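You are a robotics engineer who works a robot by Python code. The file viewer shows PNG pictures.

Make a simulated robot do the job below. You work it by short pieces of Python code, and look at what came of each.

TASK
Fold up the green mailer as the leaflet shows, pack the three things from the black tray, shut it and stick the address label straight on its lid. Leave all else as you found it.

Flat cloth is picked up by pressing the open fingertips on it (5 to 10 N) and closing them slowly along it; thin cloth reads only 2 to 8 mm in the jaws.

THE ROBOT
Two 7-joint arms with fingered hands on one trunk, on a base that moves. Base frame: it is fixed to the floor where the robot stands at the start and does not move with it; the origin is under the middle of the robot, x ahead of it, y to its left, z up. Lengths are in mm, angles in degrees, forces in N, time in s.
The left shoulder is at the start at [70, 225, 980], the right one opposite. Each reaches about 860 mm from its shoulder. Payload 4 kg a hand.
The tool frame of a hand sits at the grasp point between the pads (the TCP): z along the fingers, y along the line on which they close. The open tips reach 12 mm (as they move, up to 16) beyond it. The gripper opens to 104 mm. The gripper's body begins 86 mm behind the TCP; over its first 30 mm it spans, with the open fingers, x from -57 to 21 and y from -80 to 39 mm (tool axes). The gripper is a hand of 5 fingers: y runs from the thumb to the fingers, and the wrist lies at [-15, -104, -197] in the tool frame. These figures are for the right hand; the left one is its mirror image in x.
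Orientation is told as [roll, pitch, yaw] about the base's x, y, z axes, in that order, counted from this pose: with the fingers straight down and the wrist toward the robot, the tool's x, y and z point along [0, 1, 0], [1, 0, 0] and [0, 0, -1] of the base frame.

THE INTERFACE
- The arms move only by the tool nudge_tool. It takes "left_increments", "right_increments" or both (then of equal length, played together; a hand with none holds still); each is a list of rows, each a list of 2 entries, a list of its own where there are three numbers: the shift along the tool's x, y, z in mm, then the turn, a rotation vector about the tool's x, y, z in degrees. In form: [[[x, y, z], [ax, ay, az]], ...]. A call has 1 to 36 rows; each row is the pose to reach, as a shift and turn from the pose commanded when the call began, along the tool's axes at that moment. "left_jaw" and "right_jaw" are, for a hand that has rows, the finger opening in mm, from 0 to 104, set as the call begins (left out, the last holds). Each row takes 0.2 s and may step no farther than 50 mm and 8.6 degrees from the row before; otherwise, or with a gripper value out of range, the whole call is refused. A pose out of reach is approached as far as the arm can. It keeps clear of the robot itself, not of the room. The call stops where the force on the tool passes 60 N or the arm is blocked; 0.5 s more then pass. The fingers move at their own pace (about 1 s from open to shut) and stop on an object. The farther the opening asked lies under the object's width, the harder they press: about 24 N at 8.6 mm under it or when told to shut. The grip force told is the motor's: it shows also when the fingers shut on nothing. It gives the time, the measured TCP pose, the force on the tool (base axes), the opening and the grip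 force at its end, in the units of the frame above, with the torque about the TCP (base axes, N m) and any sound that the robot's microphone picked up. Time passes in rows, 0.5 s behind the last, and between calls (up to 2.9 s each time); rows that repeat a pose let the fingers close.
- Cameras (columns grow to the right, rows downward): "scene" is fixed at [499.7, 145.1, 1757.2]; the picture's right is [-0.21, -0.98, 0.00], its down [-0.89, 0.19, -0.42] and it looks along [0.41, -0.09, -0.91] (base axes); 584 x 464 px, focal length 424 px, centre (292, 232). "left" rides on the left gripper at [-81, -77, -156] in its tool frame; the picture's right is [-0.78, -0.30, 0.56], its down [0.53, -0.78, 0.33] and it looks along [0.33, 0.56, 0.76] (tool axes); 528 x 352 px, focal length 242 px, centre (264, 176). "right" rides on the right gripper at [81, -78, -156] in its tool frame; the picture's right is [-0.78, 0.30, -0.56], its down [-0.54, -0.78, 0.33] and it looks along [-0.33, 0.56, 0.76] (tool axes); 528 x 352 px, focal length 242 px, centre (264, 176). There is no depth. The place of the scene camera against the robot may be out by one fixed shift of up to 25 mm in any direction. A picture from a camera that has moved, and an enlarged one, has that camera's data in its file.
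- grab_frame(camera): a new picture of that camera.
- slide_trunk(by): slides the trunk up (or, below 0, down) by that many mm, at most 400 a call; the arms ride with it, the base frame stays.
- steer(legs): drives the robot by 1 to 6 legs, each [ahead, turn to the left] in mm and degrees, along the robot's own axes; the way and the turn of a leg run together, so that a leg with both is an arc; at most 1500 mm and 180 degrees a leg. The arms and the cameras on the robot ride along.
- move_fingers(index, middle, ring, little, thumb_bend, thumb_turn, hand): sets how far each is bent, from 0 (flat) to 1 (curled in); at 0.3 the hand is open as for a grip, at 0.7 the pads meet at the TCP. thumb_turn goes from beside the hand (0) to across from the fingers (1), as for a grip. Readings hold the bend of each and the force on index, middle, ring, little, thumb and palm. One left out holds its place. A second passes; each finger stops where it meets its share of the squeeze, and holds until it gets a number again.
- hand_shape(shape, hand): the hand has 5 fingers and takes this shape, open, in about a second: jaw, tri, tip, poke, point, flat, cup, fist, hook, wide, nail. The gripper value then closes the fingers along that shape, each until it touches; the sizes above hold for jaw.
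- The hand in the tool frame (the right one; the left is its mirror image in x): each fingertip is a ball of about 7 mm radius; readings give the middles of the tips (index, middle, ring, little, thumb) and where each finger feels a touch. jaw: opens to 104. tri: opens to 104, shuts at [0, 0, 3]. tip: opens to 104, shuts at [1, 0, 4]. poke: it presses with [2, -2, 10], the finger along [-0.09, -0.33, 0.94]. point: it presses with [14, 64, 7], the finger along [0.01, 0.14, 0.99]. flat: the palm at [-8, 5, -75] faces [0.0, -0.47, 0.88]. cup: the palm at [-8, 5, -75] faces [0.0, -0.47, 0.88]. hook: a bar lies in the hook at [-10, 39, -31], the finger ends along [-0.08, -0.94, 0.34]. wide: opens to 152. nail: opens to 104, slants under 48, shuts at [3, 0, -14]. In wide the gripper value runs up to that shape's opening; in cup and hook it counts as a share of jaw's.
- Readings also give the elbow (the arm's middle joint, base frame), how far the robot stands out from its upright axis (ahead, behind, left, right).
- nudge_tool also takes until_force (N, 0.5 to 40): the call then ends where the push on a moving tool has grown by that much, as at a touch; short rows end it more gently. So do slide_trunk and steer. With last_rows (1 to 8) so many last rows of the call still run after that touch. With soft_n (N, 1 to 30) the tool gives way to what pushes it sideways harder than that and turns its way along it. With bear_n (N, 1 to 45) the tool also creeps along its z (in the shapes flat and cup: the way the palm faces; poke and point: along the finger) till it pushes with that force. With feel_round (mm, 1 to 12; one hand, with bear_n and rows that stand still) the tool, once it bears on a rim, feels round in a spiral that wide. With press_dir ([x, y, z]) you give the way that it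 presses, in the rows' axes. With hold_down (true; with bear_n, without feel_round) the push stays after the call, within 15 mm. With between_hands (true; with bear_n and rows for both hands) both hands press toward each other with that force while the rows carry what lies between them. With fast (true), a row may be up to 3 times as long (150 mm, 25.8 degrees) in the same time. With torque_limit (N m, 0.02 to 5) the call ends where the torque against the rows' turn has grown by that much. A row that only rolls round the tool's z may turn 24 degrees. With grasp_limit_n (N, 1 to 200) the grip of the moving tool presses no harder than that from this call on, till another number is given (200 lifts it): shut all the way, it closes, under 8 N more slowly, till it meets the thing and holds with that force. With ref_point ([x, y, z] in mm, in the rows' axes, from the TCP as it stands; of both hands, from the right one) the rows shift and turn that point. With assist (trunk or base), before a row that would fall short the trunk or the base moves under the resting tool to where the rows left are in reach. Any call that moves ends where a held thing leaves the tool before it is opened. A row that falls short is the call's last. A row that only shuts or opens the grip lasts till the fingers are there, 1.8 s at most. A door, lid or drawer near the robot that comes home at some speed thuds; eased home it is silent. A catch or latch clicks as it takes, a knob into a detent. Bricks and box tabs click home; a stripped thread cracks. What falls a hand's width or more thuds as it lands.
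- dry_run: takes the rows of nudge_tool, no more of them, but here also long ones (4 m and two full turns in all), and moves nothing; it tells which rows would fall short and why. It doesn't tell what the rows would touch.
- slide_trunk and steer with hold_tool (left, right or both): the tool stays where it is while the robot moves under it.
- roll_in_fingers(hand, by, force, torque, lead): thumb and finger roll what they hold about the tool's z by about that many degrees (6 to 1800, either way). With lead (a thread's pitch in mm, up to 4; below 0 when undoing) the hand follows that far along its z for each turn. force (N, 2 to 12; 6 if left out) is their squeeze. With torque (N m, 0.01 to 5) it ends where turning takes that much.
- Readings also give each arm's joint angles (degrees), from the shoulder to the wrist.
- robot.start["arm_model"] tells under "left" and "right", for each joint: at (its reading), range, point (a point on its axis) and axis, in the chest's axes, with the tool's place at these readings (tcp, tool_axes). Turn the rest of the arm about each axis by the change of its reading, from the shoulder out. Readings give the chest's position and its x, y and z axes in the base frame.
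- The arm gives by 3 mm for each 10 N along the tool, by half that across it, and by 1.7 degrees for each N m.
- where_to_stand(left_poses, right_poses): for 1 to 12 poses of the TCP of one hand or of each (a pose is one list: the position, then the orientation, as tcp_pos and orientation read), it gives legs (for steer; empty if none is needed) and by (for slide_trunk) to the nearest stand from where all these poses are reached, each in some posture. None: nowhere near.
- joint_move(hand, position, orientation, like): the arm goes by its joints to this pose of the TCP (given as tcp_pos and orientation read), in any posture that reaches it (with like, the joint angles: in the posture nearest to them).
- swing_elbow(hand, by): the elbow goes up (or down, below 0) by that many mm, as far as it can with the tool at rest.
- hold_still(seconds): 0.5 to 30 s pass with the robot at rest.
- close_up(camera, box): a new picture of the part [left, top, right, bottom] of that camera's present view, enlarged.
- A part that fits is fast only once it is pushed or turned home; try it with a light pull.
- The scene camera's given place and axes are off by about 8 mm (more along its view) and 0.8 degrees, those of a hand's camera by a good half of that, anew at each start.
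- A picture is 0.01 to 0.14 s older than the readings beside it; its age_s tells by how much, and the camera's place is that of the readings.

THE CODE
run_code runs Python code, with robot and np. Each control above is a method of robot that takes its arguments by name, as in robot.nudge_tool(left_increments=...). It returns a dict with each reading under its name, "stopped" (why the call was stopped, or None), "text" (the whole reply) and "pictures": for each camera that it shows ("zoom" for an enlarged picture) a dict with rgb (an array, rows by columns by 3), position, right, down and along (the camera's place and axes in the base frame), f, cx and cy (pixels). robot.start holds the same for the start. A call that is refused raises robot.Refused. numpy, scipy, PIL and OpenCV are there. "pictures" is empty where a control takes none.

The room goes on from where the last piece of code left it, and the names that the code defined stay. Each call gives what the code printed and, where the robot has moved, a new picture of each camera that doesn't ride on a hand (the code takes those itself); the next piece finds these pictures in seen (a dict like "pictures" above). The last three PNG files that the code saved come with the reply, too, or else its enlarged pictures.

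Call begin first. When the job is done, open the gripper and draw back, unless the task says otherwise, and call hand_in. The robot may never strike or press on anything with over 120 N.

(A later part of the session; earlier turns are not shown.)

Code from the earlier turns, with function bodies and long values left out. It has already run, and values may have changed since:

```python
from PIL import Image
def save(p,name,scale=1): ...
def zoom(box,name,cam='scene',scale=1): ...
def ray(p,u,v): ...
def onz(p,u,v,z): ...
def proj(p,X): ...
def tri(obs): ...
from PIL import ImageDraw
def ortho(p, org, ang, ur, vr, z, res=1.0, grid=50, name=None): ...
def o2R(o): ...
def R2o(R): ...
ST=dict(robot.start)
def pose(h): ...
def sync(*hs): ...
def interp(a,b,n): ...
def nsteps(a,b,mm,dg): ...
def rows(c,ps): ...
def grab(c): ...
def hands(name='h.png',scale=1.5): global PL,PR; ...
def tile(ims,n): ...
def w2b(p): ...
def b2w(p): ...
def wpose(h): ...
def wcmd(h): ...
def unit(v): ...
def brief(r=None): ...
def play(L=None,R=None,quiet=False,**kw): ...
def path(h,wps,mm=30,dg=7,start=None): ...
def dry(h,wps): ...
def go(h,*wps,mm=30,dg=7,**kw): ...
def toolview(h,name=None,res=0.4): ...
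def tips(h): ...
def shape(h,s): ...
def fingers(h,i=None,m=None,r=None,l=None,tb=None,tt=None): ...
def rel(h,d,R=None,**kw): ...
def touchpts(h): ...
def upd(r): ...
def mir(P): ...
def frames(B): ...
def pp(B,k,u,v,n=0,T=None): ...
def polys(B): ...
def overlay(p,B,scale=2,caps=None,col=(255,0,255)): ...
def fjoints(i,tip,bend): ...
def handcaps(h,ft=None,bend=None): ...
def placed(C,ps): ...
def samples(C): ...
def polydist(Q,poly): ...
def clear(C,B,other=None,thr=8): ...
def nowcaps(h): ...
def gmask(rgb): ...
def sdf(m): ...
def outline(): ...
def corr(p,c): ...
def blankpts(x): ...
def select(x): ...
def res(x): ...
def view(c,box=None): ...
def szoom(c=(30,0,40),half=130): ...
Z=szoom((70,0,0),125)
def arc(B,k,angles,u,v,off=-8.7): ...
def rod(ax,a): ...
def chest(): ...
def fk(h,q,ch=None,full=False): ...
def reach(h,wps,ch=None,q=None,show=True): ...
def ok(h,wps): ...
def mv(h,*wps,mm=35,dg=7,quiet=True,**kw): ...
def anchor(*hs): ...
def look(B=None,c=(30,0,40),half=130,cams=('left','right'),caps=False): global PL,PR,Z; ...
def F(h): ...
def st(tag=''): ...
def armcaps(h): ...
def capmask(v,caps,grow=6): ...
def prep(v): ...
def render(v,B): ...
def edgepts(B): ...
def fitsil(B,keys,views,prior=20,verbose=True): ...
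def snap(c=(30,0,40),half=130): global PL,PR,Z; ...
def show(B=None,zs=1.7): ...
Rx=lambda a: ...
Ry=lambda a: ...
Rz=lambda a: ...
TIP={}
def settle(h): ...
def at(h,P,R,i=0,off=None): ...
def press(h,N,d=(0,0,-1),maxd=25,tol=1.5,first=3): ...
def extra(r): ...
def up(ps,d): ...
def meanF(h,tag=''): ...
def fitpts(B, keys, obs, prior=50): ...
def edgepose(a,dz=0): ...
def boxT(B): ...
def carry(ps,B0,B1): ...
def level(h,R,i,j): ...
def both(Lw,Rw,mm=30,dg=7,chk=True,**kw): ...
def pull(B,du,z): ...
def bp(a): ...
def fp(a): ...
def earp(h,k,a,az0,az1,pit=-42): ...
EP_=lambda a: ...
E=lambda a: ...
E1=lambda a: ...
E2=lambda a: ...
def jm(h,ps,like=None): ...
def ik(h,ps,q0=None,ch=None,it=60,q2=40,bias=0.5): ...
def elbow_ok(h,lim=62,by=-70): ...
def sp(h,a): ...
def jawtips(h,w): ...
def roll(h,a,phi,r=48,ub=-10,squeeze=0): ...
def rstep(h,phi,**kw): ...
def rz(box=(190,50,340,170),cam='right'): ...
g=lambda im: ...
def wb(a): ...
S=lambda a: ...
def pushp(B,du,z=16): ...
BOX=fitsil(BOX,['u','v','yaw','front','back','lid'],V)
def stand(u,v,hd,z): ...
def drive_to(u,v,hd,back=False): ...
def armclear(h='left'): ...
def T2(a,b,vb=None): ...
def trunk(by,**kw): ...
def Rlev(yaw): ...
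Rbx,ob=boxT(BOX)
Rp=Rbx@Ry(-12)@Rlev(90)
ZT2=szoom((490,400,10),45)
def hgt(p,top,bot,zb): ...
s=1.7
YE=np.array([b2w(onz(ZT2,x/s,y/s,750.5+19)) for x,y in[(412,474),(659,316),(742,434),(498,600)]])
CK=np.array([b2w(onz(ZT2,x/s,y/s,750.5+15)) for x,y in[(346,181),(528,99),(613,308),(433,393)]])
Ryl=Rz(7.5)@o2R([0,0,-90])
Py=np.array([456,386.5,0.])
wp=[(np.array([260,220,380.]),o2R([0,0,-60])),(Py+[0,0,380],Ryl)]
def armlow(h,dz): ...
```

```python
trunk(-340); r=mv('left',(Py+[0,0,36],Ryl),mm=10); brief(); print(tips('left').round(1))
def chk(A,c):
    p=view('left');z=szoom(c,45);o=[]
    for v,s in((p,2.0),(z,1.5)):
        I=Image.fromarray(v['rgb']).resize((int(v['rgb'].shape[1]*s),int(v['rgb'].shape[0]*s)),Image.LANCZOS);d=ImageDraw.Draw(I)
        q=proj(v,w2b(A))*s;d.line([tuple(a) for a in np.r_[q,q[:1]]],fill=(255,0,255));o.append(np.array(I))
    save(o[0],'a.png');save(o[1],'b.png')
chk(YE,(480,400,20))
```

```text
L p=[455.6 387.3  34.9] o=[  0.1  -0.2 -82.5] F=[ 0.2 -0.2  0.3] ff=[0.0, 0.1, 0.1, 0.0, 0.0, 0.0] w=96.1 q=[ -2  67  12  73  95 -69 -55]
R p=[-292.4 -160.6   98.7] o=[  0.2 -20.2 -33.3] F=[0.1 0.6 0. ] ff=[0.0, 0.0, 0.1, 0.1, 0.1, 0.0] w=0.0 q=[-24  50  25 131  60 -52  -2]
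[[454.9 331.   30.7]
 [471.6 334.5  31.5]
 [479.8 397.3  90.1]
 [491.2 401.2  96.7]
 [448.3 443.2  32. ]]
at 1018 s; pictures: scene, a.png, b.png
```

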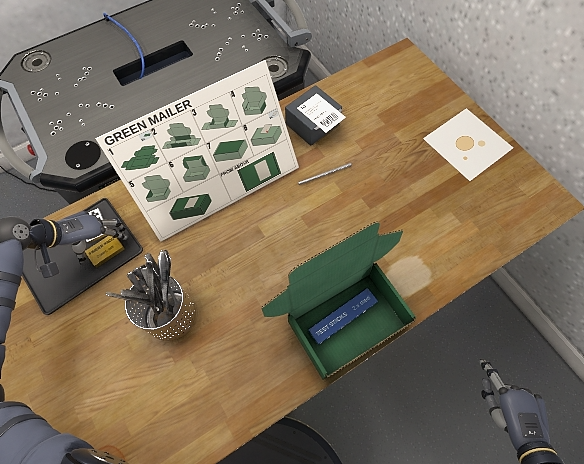

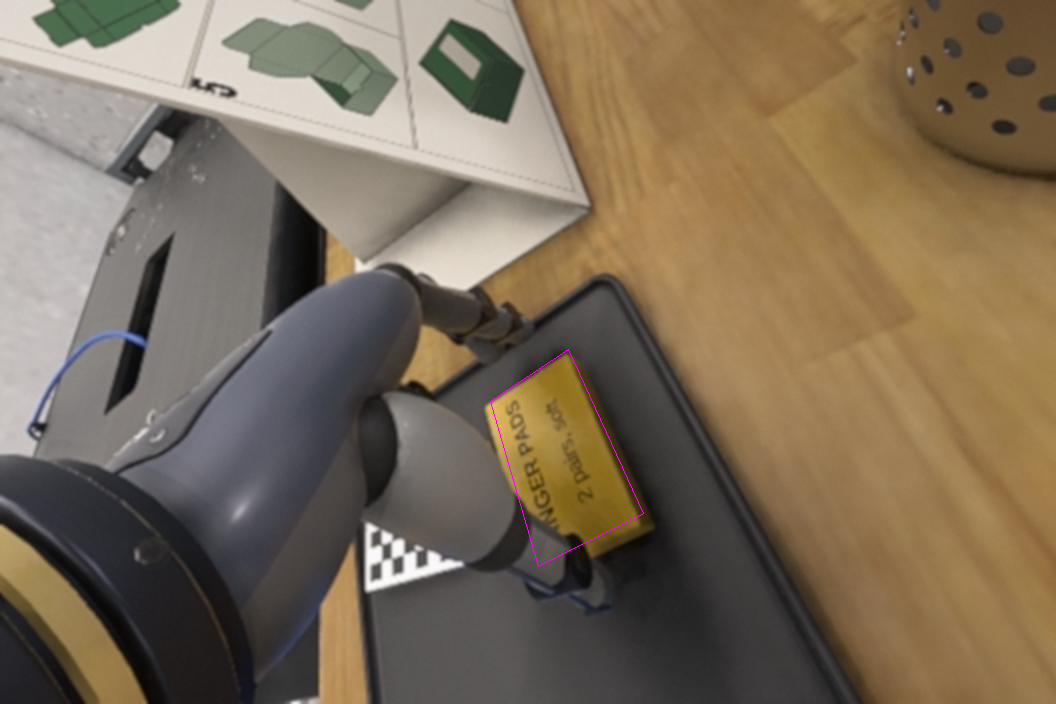

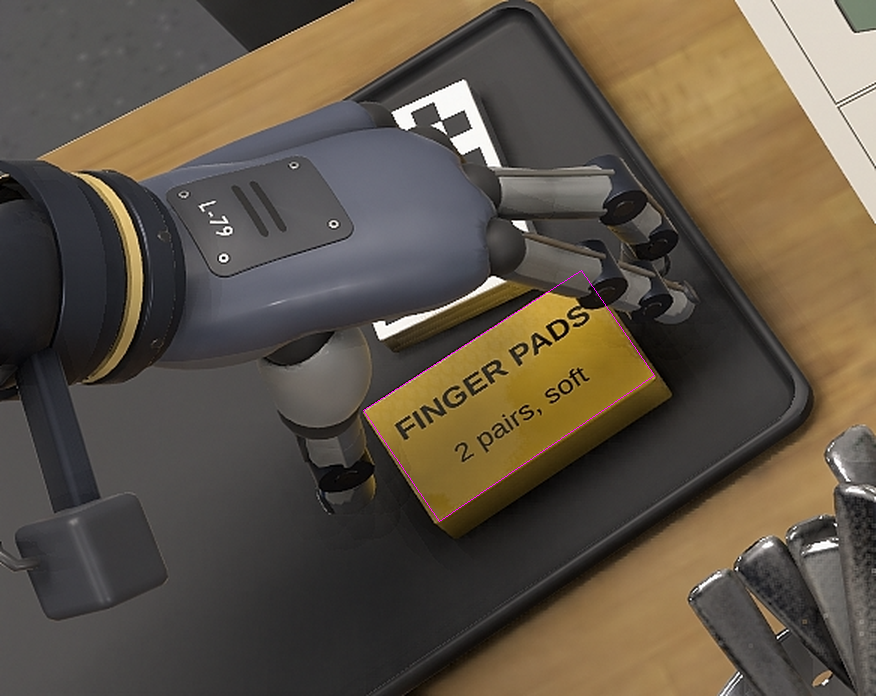

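```python
Py=np.array([457.3,387.8,0.])
r=mv('left',(Py+[0,0,22],Ryl),mm=6)
r=go('left',(Py+[0,0,11],Ryl),mm=1.0,until_force=2.5,quiet=True); meanF('left','down'); print(tips('left').round(1))
r=play(L=[wcmd('left')]*6,left_jaw=60,grasp_limit_n=10,quiet=True); st('closed'); print(tips('left').round(1),ST['left_gripper_width'],ST.get('left_touch'))
r=trunk(25); st('lifted'); print(ST['left_gripper_width'],ST.get('left_touch'))
chk(YE+[0,0,25],(480,400,30))
```

```text
down | L F [1.  0.8 2.1] [0.0, 1.3, 0.0, 0.1, 0.0, 0.1] | R F [ 0.2 -0.  -0. ] [0.0, 0.1, 0.0, 0.1, 0.1, 0.0]
[[455.7 331.5  10.1]
 [471.6 333.3  11.6]
 [480.5 398.   69.4]
 [491.9 401.8  76. ]
 [449.  443.7  11.2]]
closed | L F [-0.1 -0.6  2.1] [4.6, 7.2, 0.1, 0.0, 8.9, 0.1] | R F [-0. -0. -0.] [0.0, 0.1, 0.0, 0.0, 0.1, 0.0]
[[453.6 342.3  10.4]
 [470.4 344.2  11.2]
 [479.8 398.   77.4]
 [490.5 398.8  83.7]
 [450.3 433.   13. ]] 77.0 [[-7.6, 40.2, 4.1], [10.4, 43.1, 6.4], None, None, [-0.1, -39.5, 2.9]]
lifted | L F [-0.1 -0.3 -0.6] [4.3, 5.1, 0.1, 0.0, 9.3, 0.1] | R F [ 0.  -0.1  0.1] [0.0, 0.1, 0.1, 0.0, 0.1, 0.0]
76.2 [[-7.8, 40.3, 3.6], [8.6, 40.4, 3.9], None, None, [-0.4, -39.7, 2.4]]
at 1025 s; pictures: scene, a.png, b.png
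```

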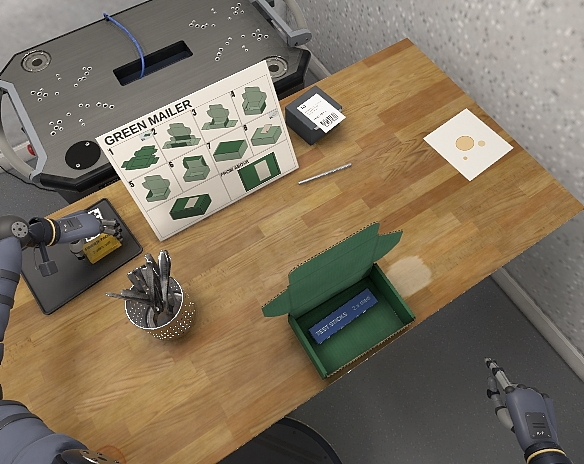

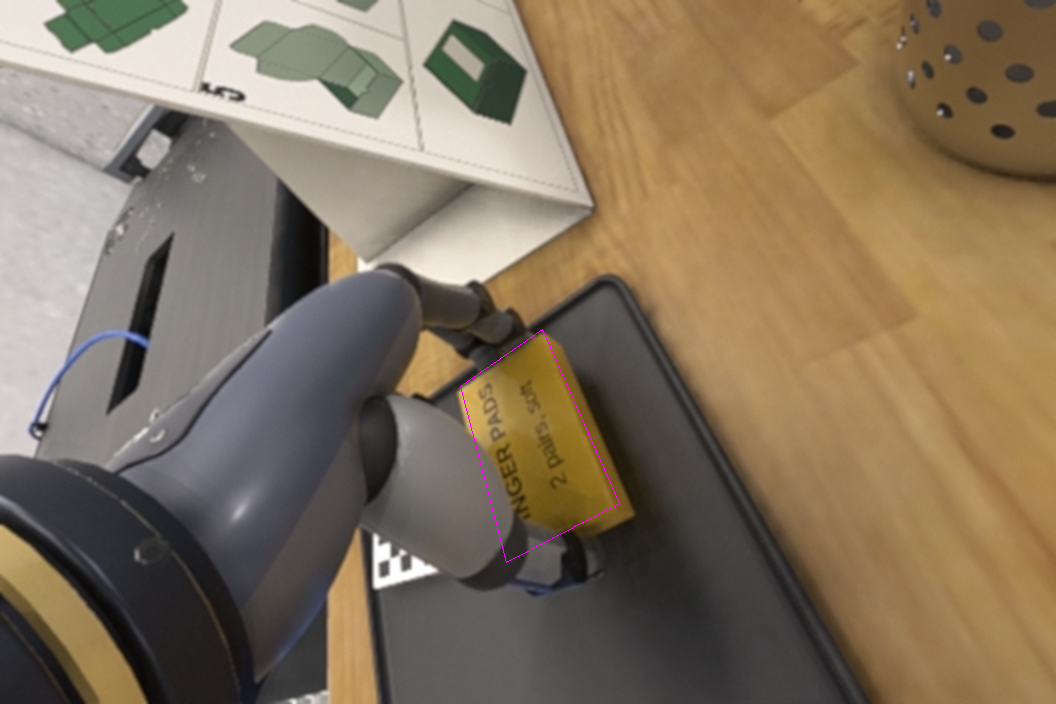

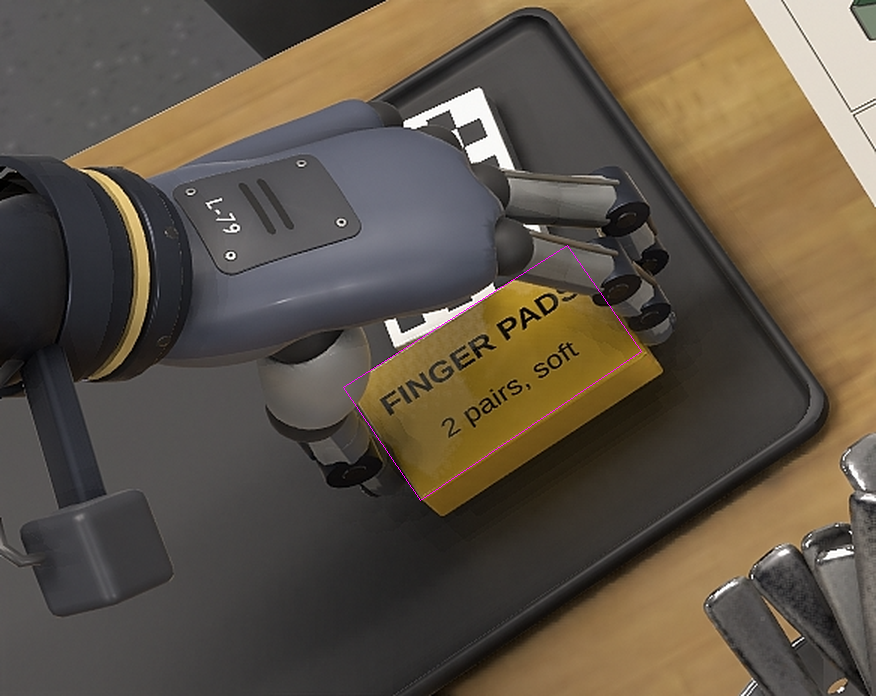

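```python
settle('left'); ftO=np.array(ST['left_fingertips']); ftO[:2,1]+=5; ftO[4,1]-=5; HO=handcaps('left',ftO)
trunk(310)
Ry0=Rbx@o2R([0,0,-90])
wp=[(np.array([260,230,350.]),o2R([0,0,-80])),(ob+Rbx@[-33,0,350.],Ry0)]
r=mv('left',*wp,mm=25); brief(); print(ST.get('left_touch'))
for tl in(0,8,-8):
  for vb in(-45,-35,0,40,47):
    print(tl,vb,clear(placed(HO,(ob+Rbx@[-32,vb,15+abs(tl)*0.7],Rx(-tl)@Ry0)),BOX,thr=8)[1:])
reach('left',[(ob+Rbx@[-33,-35,15.],Ry0)],ch=(chest()[0]-[0,0,220],chest()[1])); armlow('left',-230)
```

```text
L p=[-48.4 -24.1 353.3] o=[  0.1  -0.1 -90.8] F=[-1.2  0.5  0.1] ff=[4.6, 5.5, 0.0, 0.0, 10.1, 0.0] w=75.6 q=[ 34   9 -51 106  21 -83  22]
R p=[-293.3 -160.4  432.5] o=[  0.4 -20.3 -33.3] F=[-0.1  0.5 -0.5] ff=[0.1, 0.1, 0.0, 0.0, 0.0, 0.1] w=0.0 q=[-24  50  25 130  60 -51  -2]
[[-8.7, 40.2, 4.3], [8.6, 40.1, 3.1], None, None, [1.8, -39.3, 3.5]]
0 -45 [('feR', 'mid1', -0.7), ('sideR', 'mid1', 2.3), ('brR', 'mid1', 2.6), ('inR', 'mid1', -4.6), ('table', 'idx3', 3.0)]
0 -35 [('inR', 'mid1', 5.4), ('table', 'idx3', 3.0)]
0 0 [('table', 'idx3', 3.0)]
0 40 [('table', 'idx3', 3.0)]
0 47 [('brL', 'th1', 5.5), ('inL', 'th3', 4.8), ('table', 'idx3', 3.0)]
8 -45 [('feR', 'mid1', 7.1), ('brR', 'mid1', 2.0), ('inR', 'mid1', 2.0), ('table', 'th3', 3.5)]
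8 -35 [('table', 'th3', 3.5)]
8 0 [('table', 'th3', 3.5)]
8 40 [('brL', 'th1', 5.7), ('inL', 'th1', 5.1), ('table', 'th3', 3.5)]
8 47 [('feL', 'th1', 2.1), ('sideL', 'th1', 5.0), ('brL', 'th1', -1.3), ('inL', 'th1', -1.9), ('table', 'th3', 3.5)]
-8 -45 [('feR', 'mid1', -6.0), ('sideR', 'mid1', -3.1), ('brR', 'mid1', -2.0), ('inR', 'mid1', -10.0), ('table', 'idx3', 1.7)]
-8 -35 [('feR', 'mid1', 4.0), ('sideR', 'mid1', 6.9), ('brR', 'mid1', 6.9), ('inR', 'mid1', 0.0), ('table', 'idx3', 1.7)]
-8 0 [('table', 'idx3', 1.7)]
-8 40 [('table', 'idx3', 1.7)]
-8 47 [('inL', 'th3', 4.9), ('table', 'idx3', 1.7)]
l [ 52  14 -87  85  28 -53  46] err 0.0 margin 37(j2) elbow [134. 301. 270.]
left elbow [ 80. 343. 192.] [('front', 'idx3', 50.6), ('tuck', 'fore', 57.5), ('wingL', 'fore', 55.9), ('obst:handles', 'upper', 29.2)]
at 1036 s; pictures: scene
```

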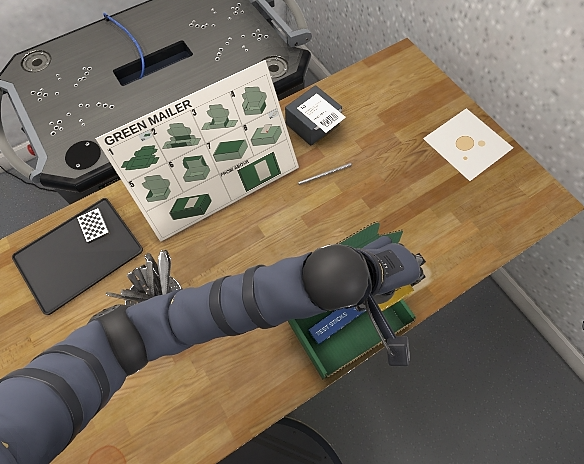

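```python
trunk(-100)
Pt=ob+Rbx@[-30,-12,0.]
for z in(170,100,45):
    r=mv('left',(Pt+[0,0,z],Ry0),mm=20); armlow('left',0)
brief()
V=snap((-10,-25,60),70); show(BOX)
```

```text
left elbow [ 62. 358. 310.] []
left elbow [ 52. 369. 297.] [('front', 'idx3', 36.0), ('lid', 'palm', 59.9), ('tuck', 'fore', 55.8), ('feR', 'idx3', 56.6), ('sideR', 'mid3', 58.0), ('brR', 'idx3', 51.6), ('inR', 'idx3', 51.6)]
left elbow [ 35. 368. 295.] [('floor', 'idx3', 30.8), ('front', 'idx2', 28.5), ('lid', 'fore', 50.0), ('tuck', 'fore', 48.3), ('wingL', 'fore', 51.6), ('feR', 'mid1', 38.2), ('beR', 'mid1', 49.5), ('sideR', 'mid1', 38.5), ('brR', 'mid1', 32.0), ('inR', 'mid1', 32.0), ('table', 'idx3', 33.8)]
L p=[-45.6 -36.5  44.8] o=[ -0.1  -0.2 -91.3] F=[-0.2  0.1 -0.4] ff=[4.6, 5.1, 0.1, 0.0, 9.7, 0.1] w=74.8 q=[ 24   6 -56  74  14 -48  16]
R p=[-292.7 -160.5  332.8] o=[  0.3 -20.2 -33.2] F=[-0.5  0.4  0.1] ff=[0.0, 0.1, 0.0, 0.0, 0.1, 0.0] w=0.0 q=[-24  50  25 130  60 -51  -2]
at 1042 s; pictures: scene, a.png, b.png
```

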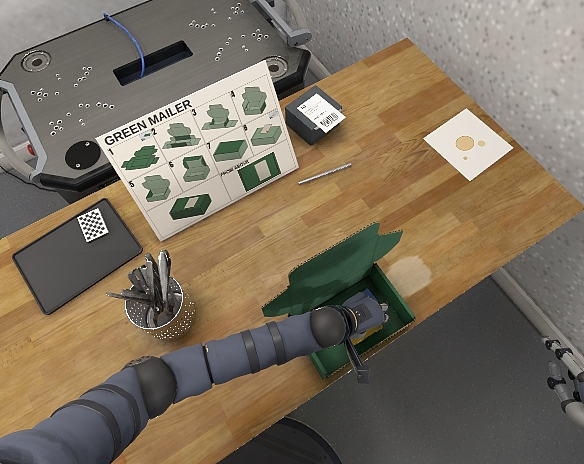

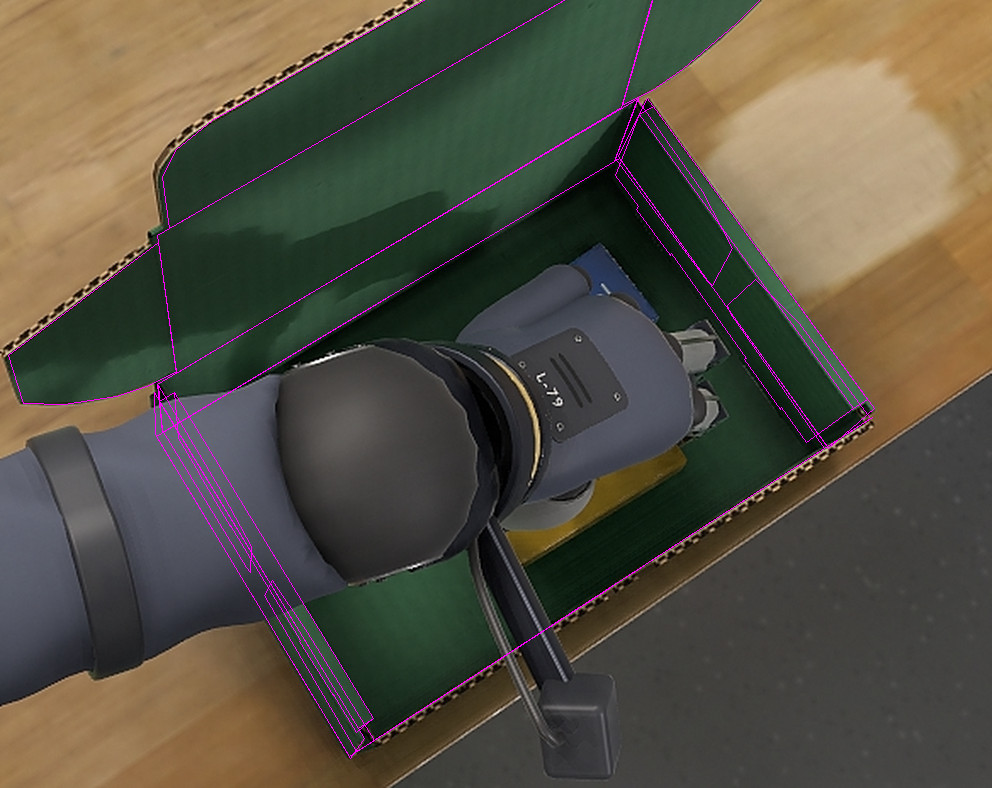

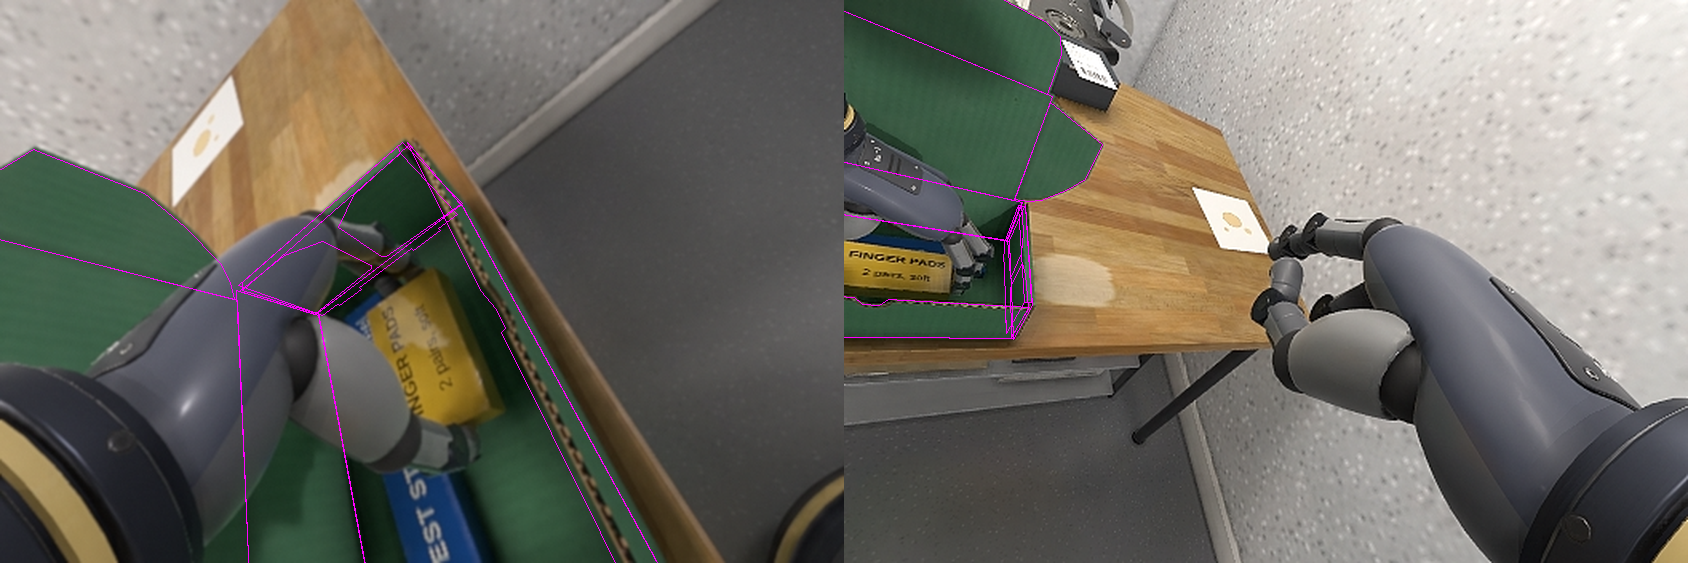

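```python
Pt=ob+Rbx@[-29,-8,0.]
r=mv('left',(Pt+[0,0,24],Ry0),mm=8)
r=go('left',(Pt+[0,0,11],Ry0),mm=1.0,until_force=2.5,quiet=True); meanF('left','down'); print(wpose('left')[0],tips('left').round(1))
if wpose('left')[0][2]<18.5:
    p0,R0_=wcmd('left')
    r=play(L=[(p0+[0,0,0.7],R0_)]*5,left_jaw=92,quiet=True); st('open')
    r=mv('left',(p0+[0,0,25],R0_),(p0+[-3,10,150],R0_),mm=12)
V=snap((-10,-25,60),70); show(BOX)
```

```text
down | L F [-0.3 -0.2  0.8] [5.1, 5.7, 0.1, 0.0, 10.1, 0.0] | R F [-0.2 -0.2  0.2] [0.0, 0.0, 0.0, 0.0, 0.0, 0.0]
[-45.84 -31.23  13.2 ] [[-55.  -76.1   9.6]
 [-38.9 -76.4  10.5]
 [-21.1 -27.5  78.8]
 [ -8.6 -26.   84.5]
 [-45.2  13.8  10.6]]
open | L F [0.1 0.1 0.2] [0.0, 0.0, 0.0, 0.1, 0.0, 0.0] | R F [-0.1 -0.2 -0.1] [0.0, 0.0, 0.1, 0.0, 0.0, 0.1]
at 1053 s; pictures: scene, a.png, b.png
```

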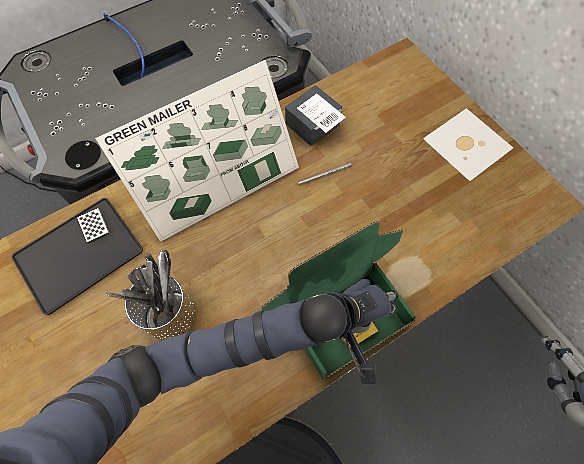

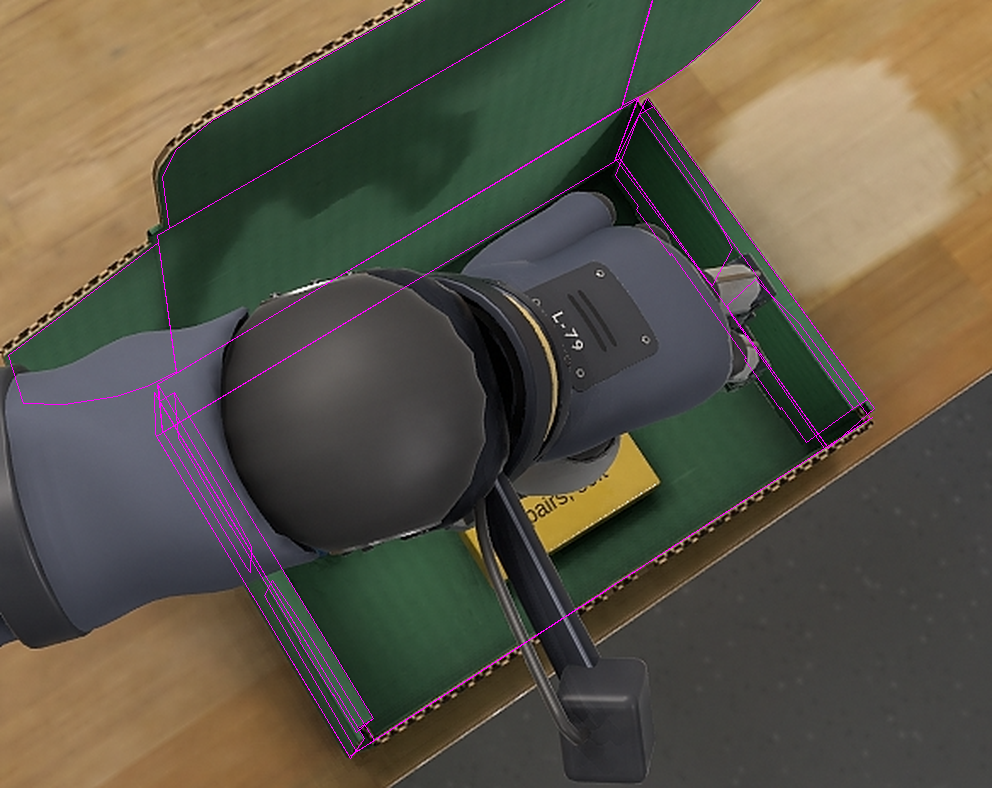

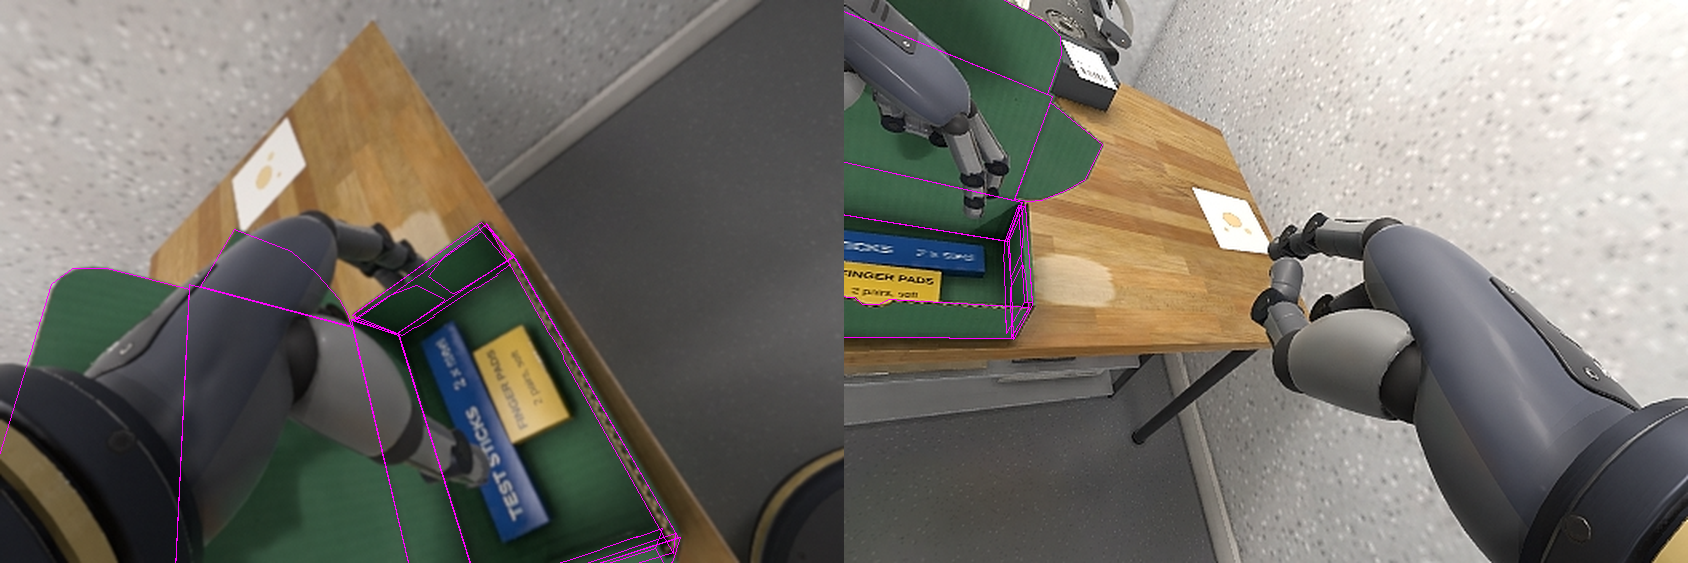

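```python
trunk(100)
r=mv('left',(ob+Rbx@[-33,0,350.],Ry0),mm=30)
Pk=np.array([538.,388.3,0]);Rk=Rz(-2.5)@o2R([0,0,-90])
wp=[(np.array([260,230,370.]),o2R([0,0,-80])),(np.array([450,380,400.]),o2R([0,0,-85])),(Pk+[0,0,400],Rk)]
reach('left',wp); print(chest()[0])
r=mv('left',*wp,mm=30,left_jaw=72); brief(); armlow('left',-385); armlow('right',-385)
```

```text
l [  1  43   8 116  56 -79 -13] err 0.0 margin 28(j4) elbow [125. 591. 449.]
l [ 11  53  26  75  74 -90 -56] err 0.0 margin 25(j6) elbow [179. 592. 506.]
l [ 55  55   2  24  63 -92 -87] err 0.0 margin 22(j4) elbow [247. 504. 599.]
[-291.14  393.1   688.8 ]
L p=[537.8 390.6 399.7] o=[  0.2   0.1 -92.4] F=[-0.5  0.4  0. ] ff=[0.0, 0.1, 0.1, 0.0, 0.0, 0.0] w=72.5 q=[ 54  59 -14  27  80 -88 -85]
R p=[-292.9 -161.   432.8] o=[  0.3 -20.1 -33.3] F=[ 0.2 -0.2 -0.7] ff=[0.0, 0.0, 0.0, 0.1, 0.0, 0.0] w=0.0 q=[-24  50  25 130  60 -52  -2]
left elbow [247. 522. 218.] [('table', 'mid3', 4.1), ('obst:handles', 'upper', 46.8)]
right elbow [-672.  103.  111.] []
at 1062 s; pictures: scene
```

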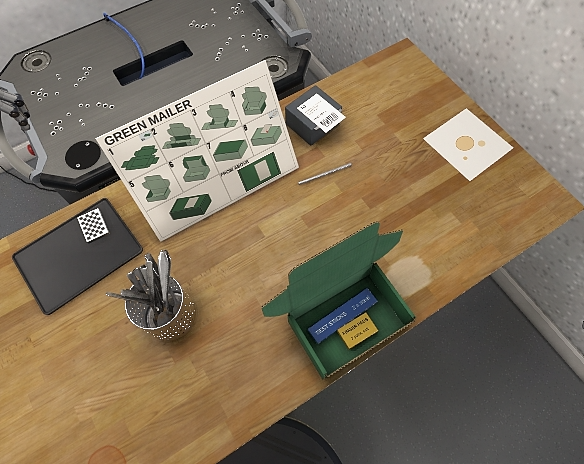

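```python
trunk(-300); armlow('left',0); trunk(-68); brief(); print(tips('left').round(1),chest()[0])
chk(CK,(520,400,20))
```

```text
left elbow [247. 519. 303.] [('obst:leaflet', 'mid1', 62.7)]
L p=[537.4 389.7  31.6] o=[  0.1   0.2 -92.3] F=[-0.4 -0.2  0.6] ff=[0.1, 0.0, 0.1, 0.0, 0.1, 0.0] w=72.5 q=[ 53  59 -12  27  79 -88 -85]
R p=[-293.  -161.3   63.7] o=[  0.2 -20.2 -33.4] F=[-0.2  0.2 -0.7] ff=[0.0, 0.0, 0.0, 0.0, 0.0, 0.0] w=0.0 q=[-24  50  25 130  60 -51  -2]
[[527.8 347.   28.2]
 [543.3 346.8  27.9]
 [562.5 395.7  86.5]
 [573.8 396.1  93.9]
 [538.9 432.4  28.2]] [-289.32  392.55  322.4 ]
at 1069 s; pictures: scene, a.png, b.png
```

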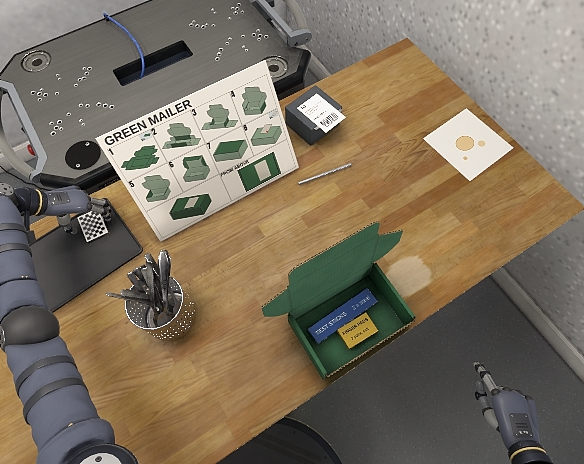

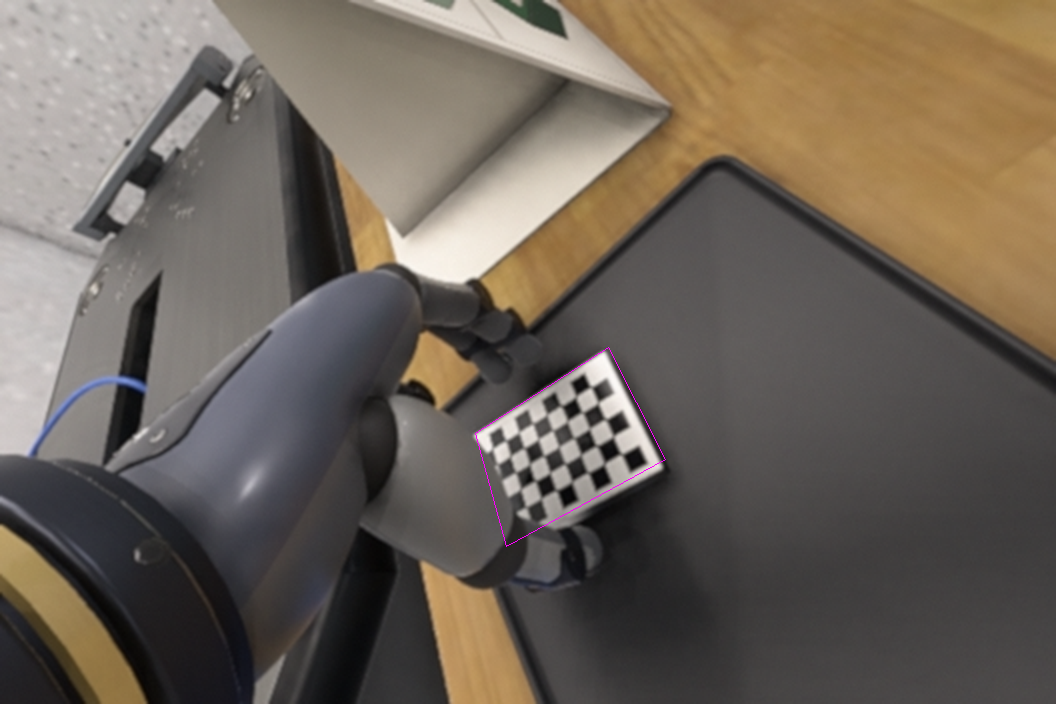

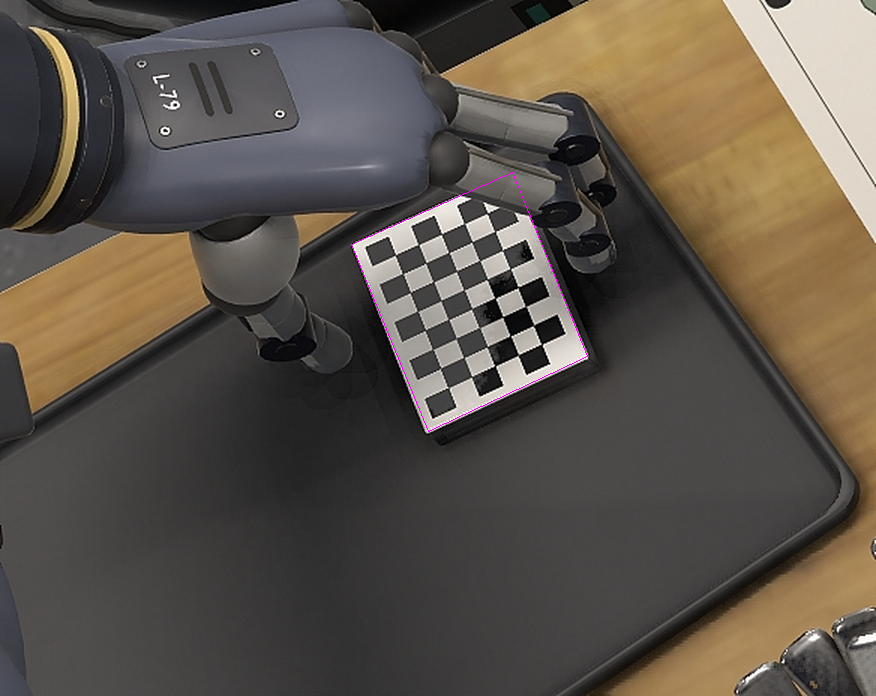

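```python
Pk=np.array([537.,388.3,0]);Rk2=Rx(-1.0)@Rk
r=mv('left',(Pk+[0,0,21],Rk2),mm=6,left_jaw=68)
r=go('left',(Pk+[0,0,10],Rk2),mm=1.0,until_force=3,quiet=True); meanF('left','down'); print(tips('left').round(1))
r=play(L=[wcmd('left')]*7,left_jaw=35,grasp_limit_n=12,quiet=True); st('closed'); print(tips('left').round(1),ST['left_gripper_width'],ST.get('left_touch'))
r=trunk(20); st('lifted'); print(ST['left_gripper_width'],ST.get('left_touch'),ST['left_fingertips'])
upd(robot.hold_still(seconds=1.5)); st(); print(ST['left_gripper_width'],ST.get('left_touch'),ST['left_fingertips'])
chk(CK+[0,0,20],(520,400,30))
```

```text
down | L F [-0.1 -0.1  0.8] [0.1, 0.0, 0.0, 0.1, 1.4, 0.0] | R F [-0.1  0.2  0.2] [0.0, 0.0, 0.1, 0.0, 0.1, 0.0]
[[527.  346.6  13.1]
 [544.3 345.8  13.3]
 [563.2 394.2  71. ]
 [574.  395.1  78. ]
 [538.8 429.8  12.9]]
closed | L F [-0.   0.6  1.3] [5.7, 5.5, 0.0, 0.1, 13.2, 0.1] | R F [0.3 0.1 0.2] [0.1, 0.0, 0.0, 0.1, 0.0, 0.0]
[[527.4 357.9  12. ]
 [545.  356.8  11.2]
 [562.9 391.6  80. ]
 [574.5 392.7  86. ]
 [538.7 423.2  11.3]] 49.1 [[-8.2, 24.8, 3.6], [8.7, 25.3, 4.5], None, None, [-0.4, -31.7, 3.9]]
lifted | L F [-0.1  0.1 -1.8] [5.8, 5.8, 0.0, 0.1, 11.6, 0.1] | R F [-0.   0.6 -0.5] [0.0, 0.0, 0.1, 0.1, 0.0, 0.1]
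49.0 [[-7.7, 25.4, 3.7], [8.8, 24.3, 4.5], None, None, [0.6, -30.9, 3.1]] [[-8.8, 29.6, 3.4], [8.8, 30.0, 4.2], [25.2, -4.5, -65.9], [37.1, -5.5, -70.5], [-0.2, -36.1, 3.2]]
 | L F [ 0.2  0.1 -1.5] [5.7, 5.9, 0.0, 0.0, 11.6, 0.0] | R F [ 0.1  0.1 -0.1] [0.1, 0.1, 0.1, 0.0, 0.0, 0.0]
49.0 [[-8.0, 25.1, 4.4], [9.2, 24.9, 3.9], None, None, [0.1, -31.3, 3.5]] [[-8.8, 29.6, 3.4], [8.8, 30.0, 4.2], [25.2, -4.5, -65.9], [37.1, -5.5, -70.5], [-0.2, -36.1, 3.2]]
at 1078 s; pictures: scene, a.png, b.png
```

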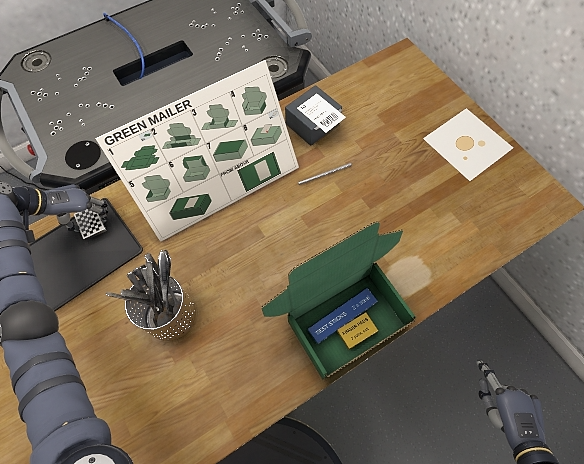

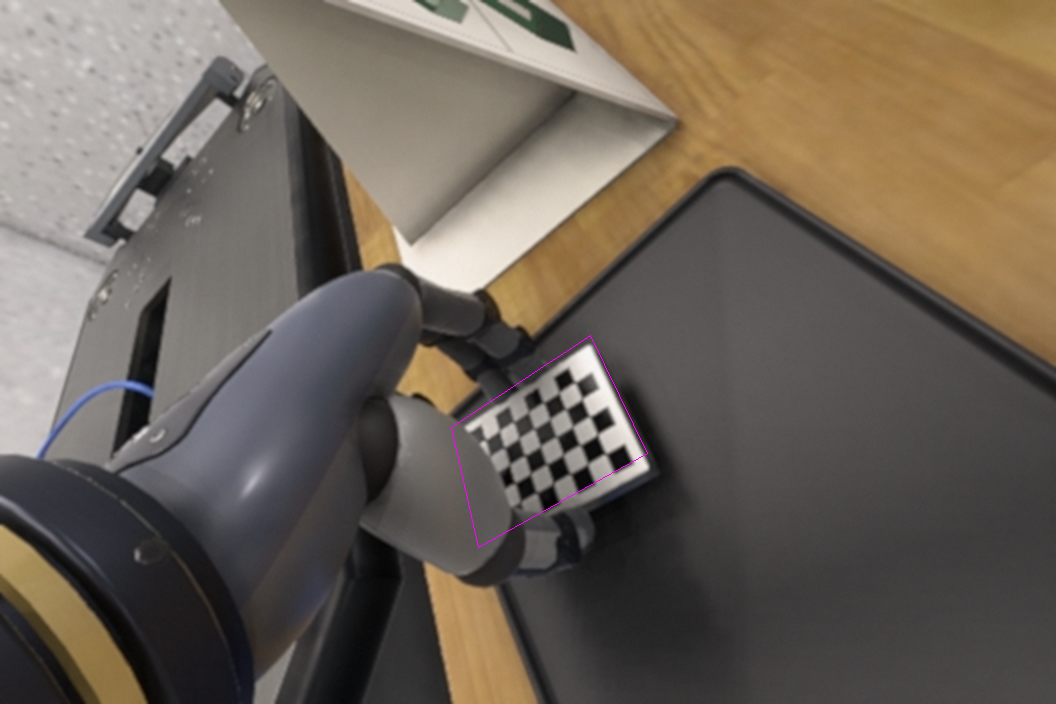

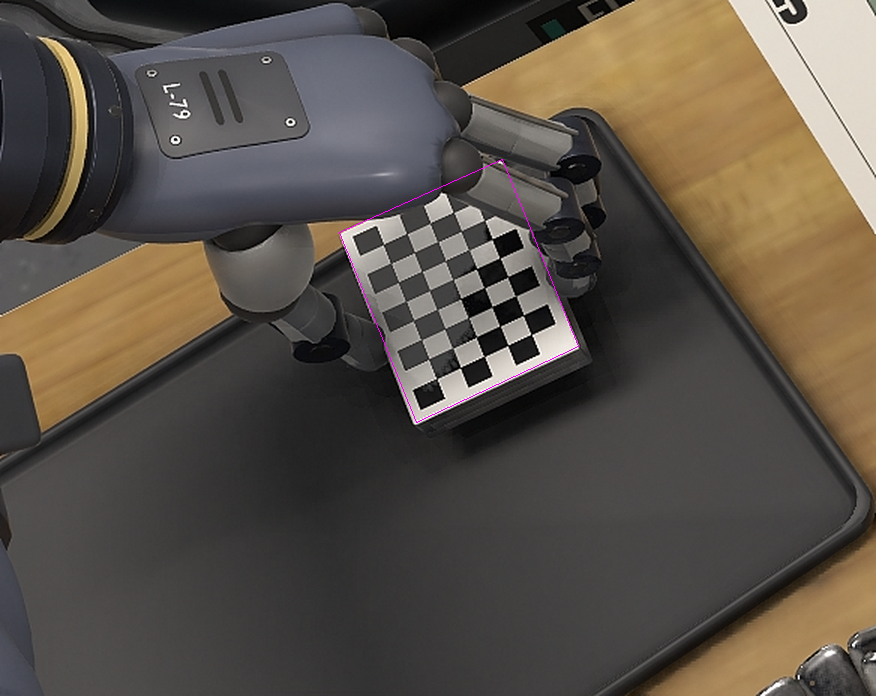

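```python
trunk(340); print(ST['left_gripper_width'],ST.get('left_touch'))
Rk0=Rbx@Rx(-1.0)@o2R([0,0,-90])
wp=[(np.array([440,370,360.]),Rk2),(np.array([260,230,350.]),o2R([0,0,-85])),(ob+Rbx@[-25,0,350.],Rk0)]
r=mv('left',*wp,mm=22); print(ST['left_gripper_width'],ST.get('left_touch'))
trunk(-95)
Pt=ob+Rbx@[-17,-9,0.]
for z in(170,100,50):
    r=mv('left',(Pt+[0,0,z],Rk0),mm=18); armlow('left',0)
brief()
V=snap((-10,-25,60),70); show(BOX)
```

```text
48.7 [[-10.0, 24.5, 4.9], [8.5, 25.7, 4.0], None, None, [0.3, -31.8, 3.6]]
48.2 [[-8.8, 24.9, 3.8], [8.1, 24.9, 3.8], None, None, [-0.7, -31.0, 3.4]]
left elbow [ 75. 367. 310.] [('lid', 'palm', 55.4), ('tuck', 'palm', 49.4)]
left elbow [ 63. 382. 300.] [('front', 'idx3', 51.2), ('lid', 'palm', 42.2), ('tuck', 'fore', 42.2)]
left elbow [ 46. 376. 292.] [('floor', 'th3', 34.8), ('front', 'idx2', 43.2), ('back', 'lit1', 47.4), ('lid', 'palm', 38.8), ('tuck', 'fore', 37.9), ('wingL', 'fore', 42.2), ('feR', 'mid1', 53.1), ('beR', 'mid1', 55.9), ('sideR', 'mid1', 51.6), ('brR', 'mid1', 45.0), ('inR', 'mid1', 45.0), ('table', 'th3', 37.8)]
L p=[-31.2 -30.9  49.1] o=[  0.2  -1.  -90.8] F=[-0.4 -0.7 -1.5] ff=[5.9, 6.2, 0.0, 0.0, 11.9, 0.0] w=48.2 q=[ 25   9 -57  77  14 -48  17]
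R p=[-293.2 -161.6  331.3] o=[  0.5 -20.1 -33.3] F=[ 0.6 -0.7  0.3] ff=[0.1, 0.1, 0.0, 0.0, 0.0, 0.1] w=0.0 q=[-24  50  24 130  60 -51  -2]
at 1096 s; pictures: scene, a.png, b.png
```

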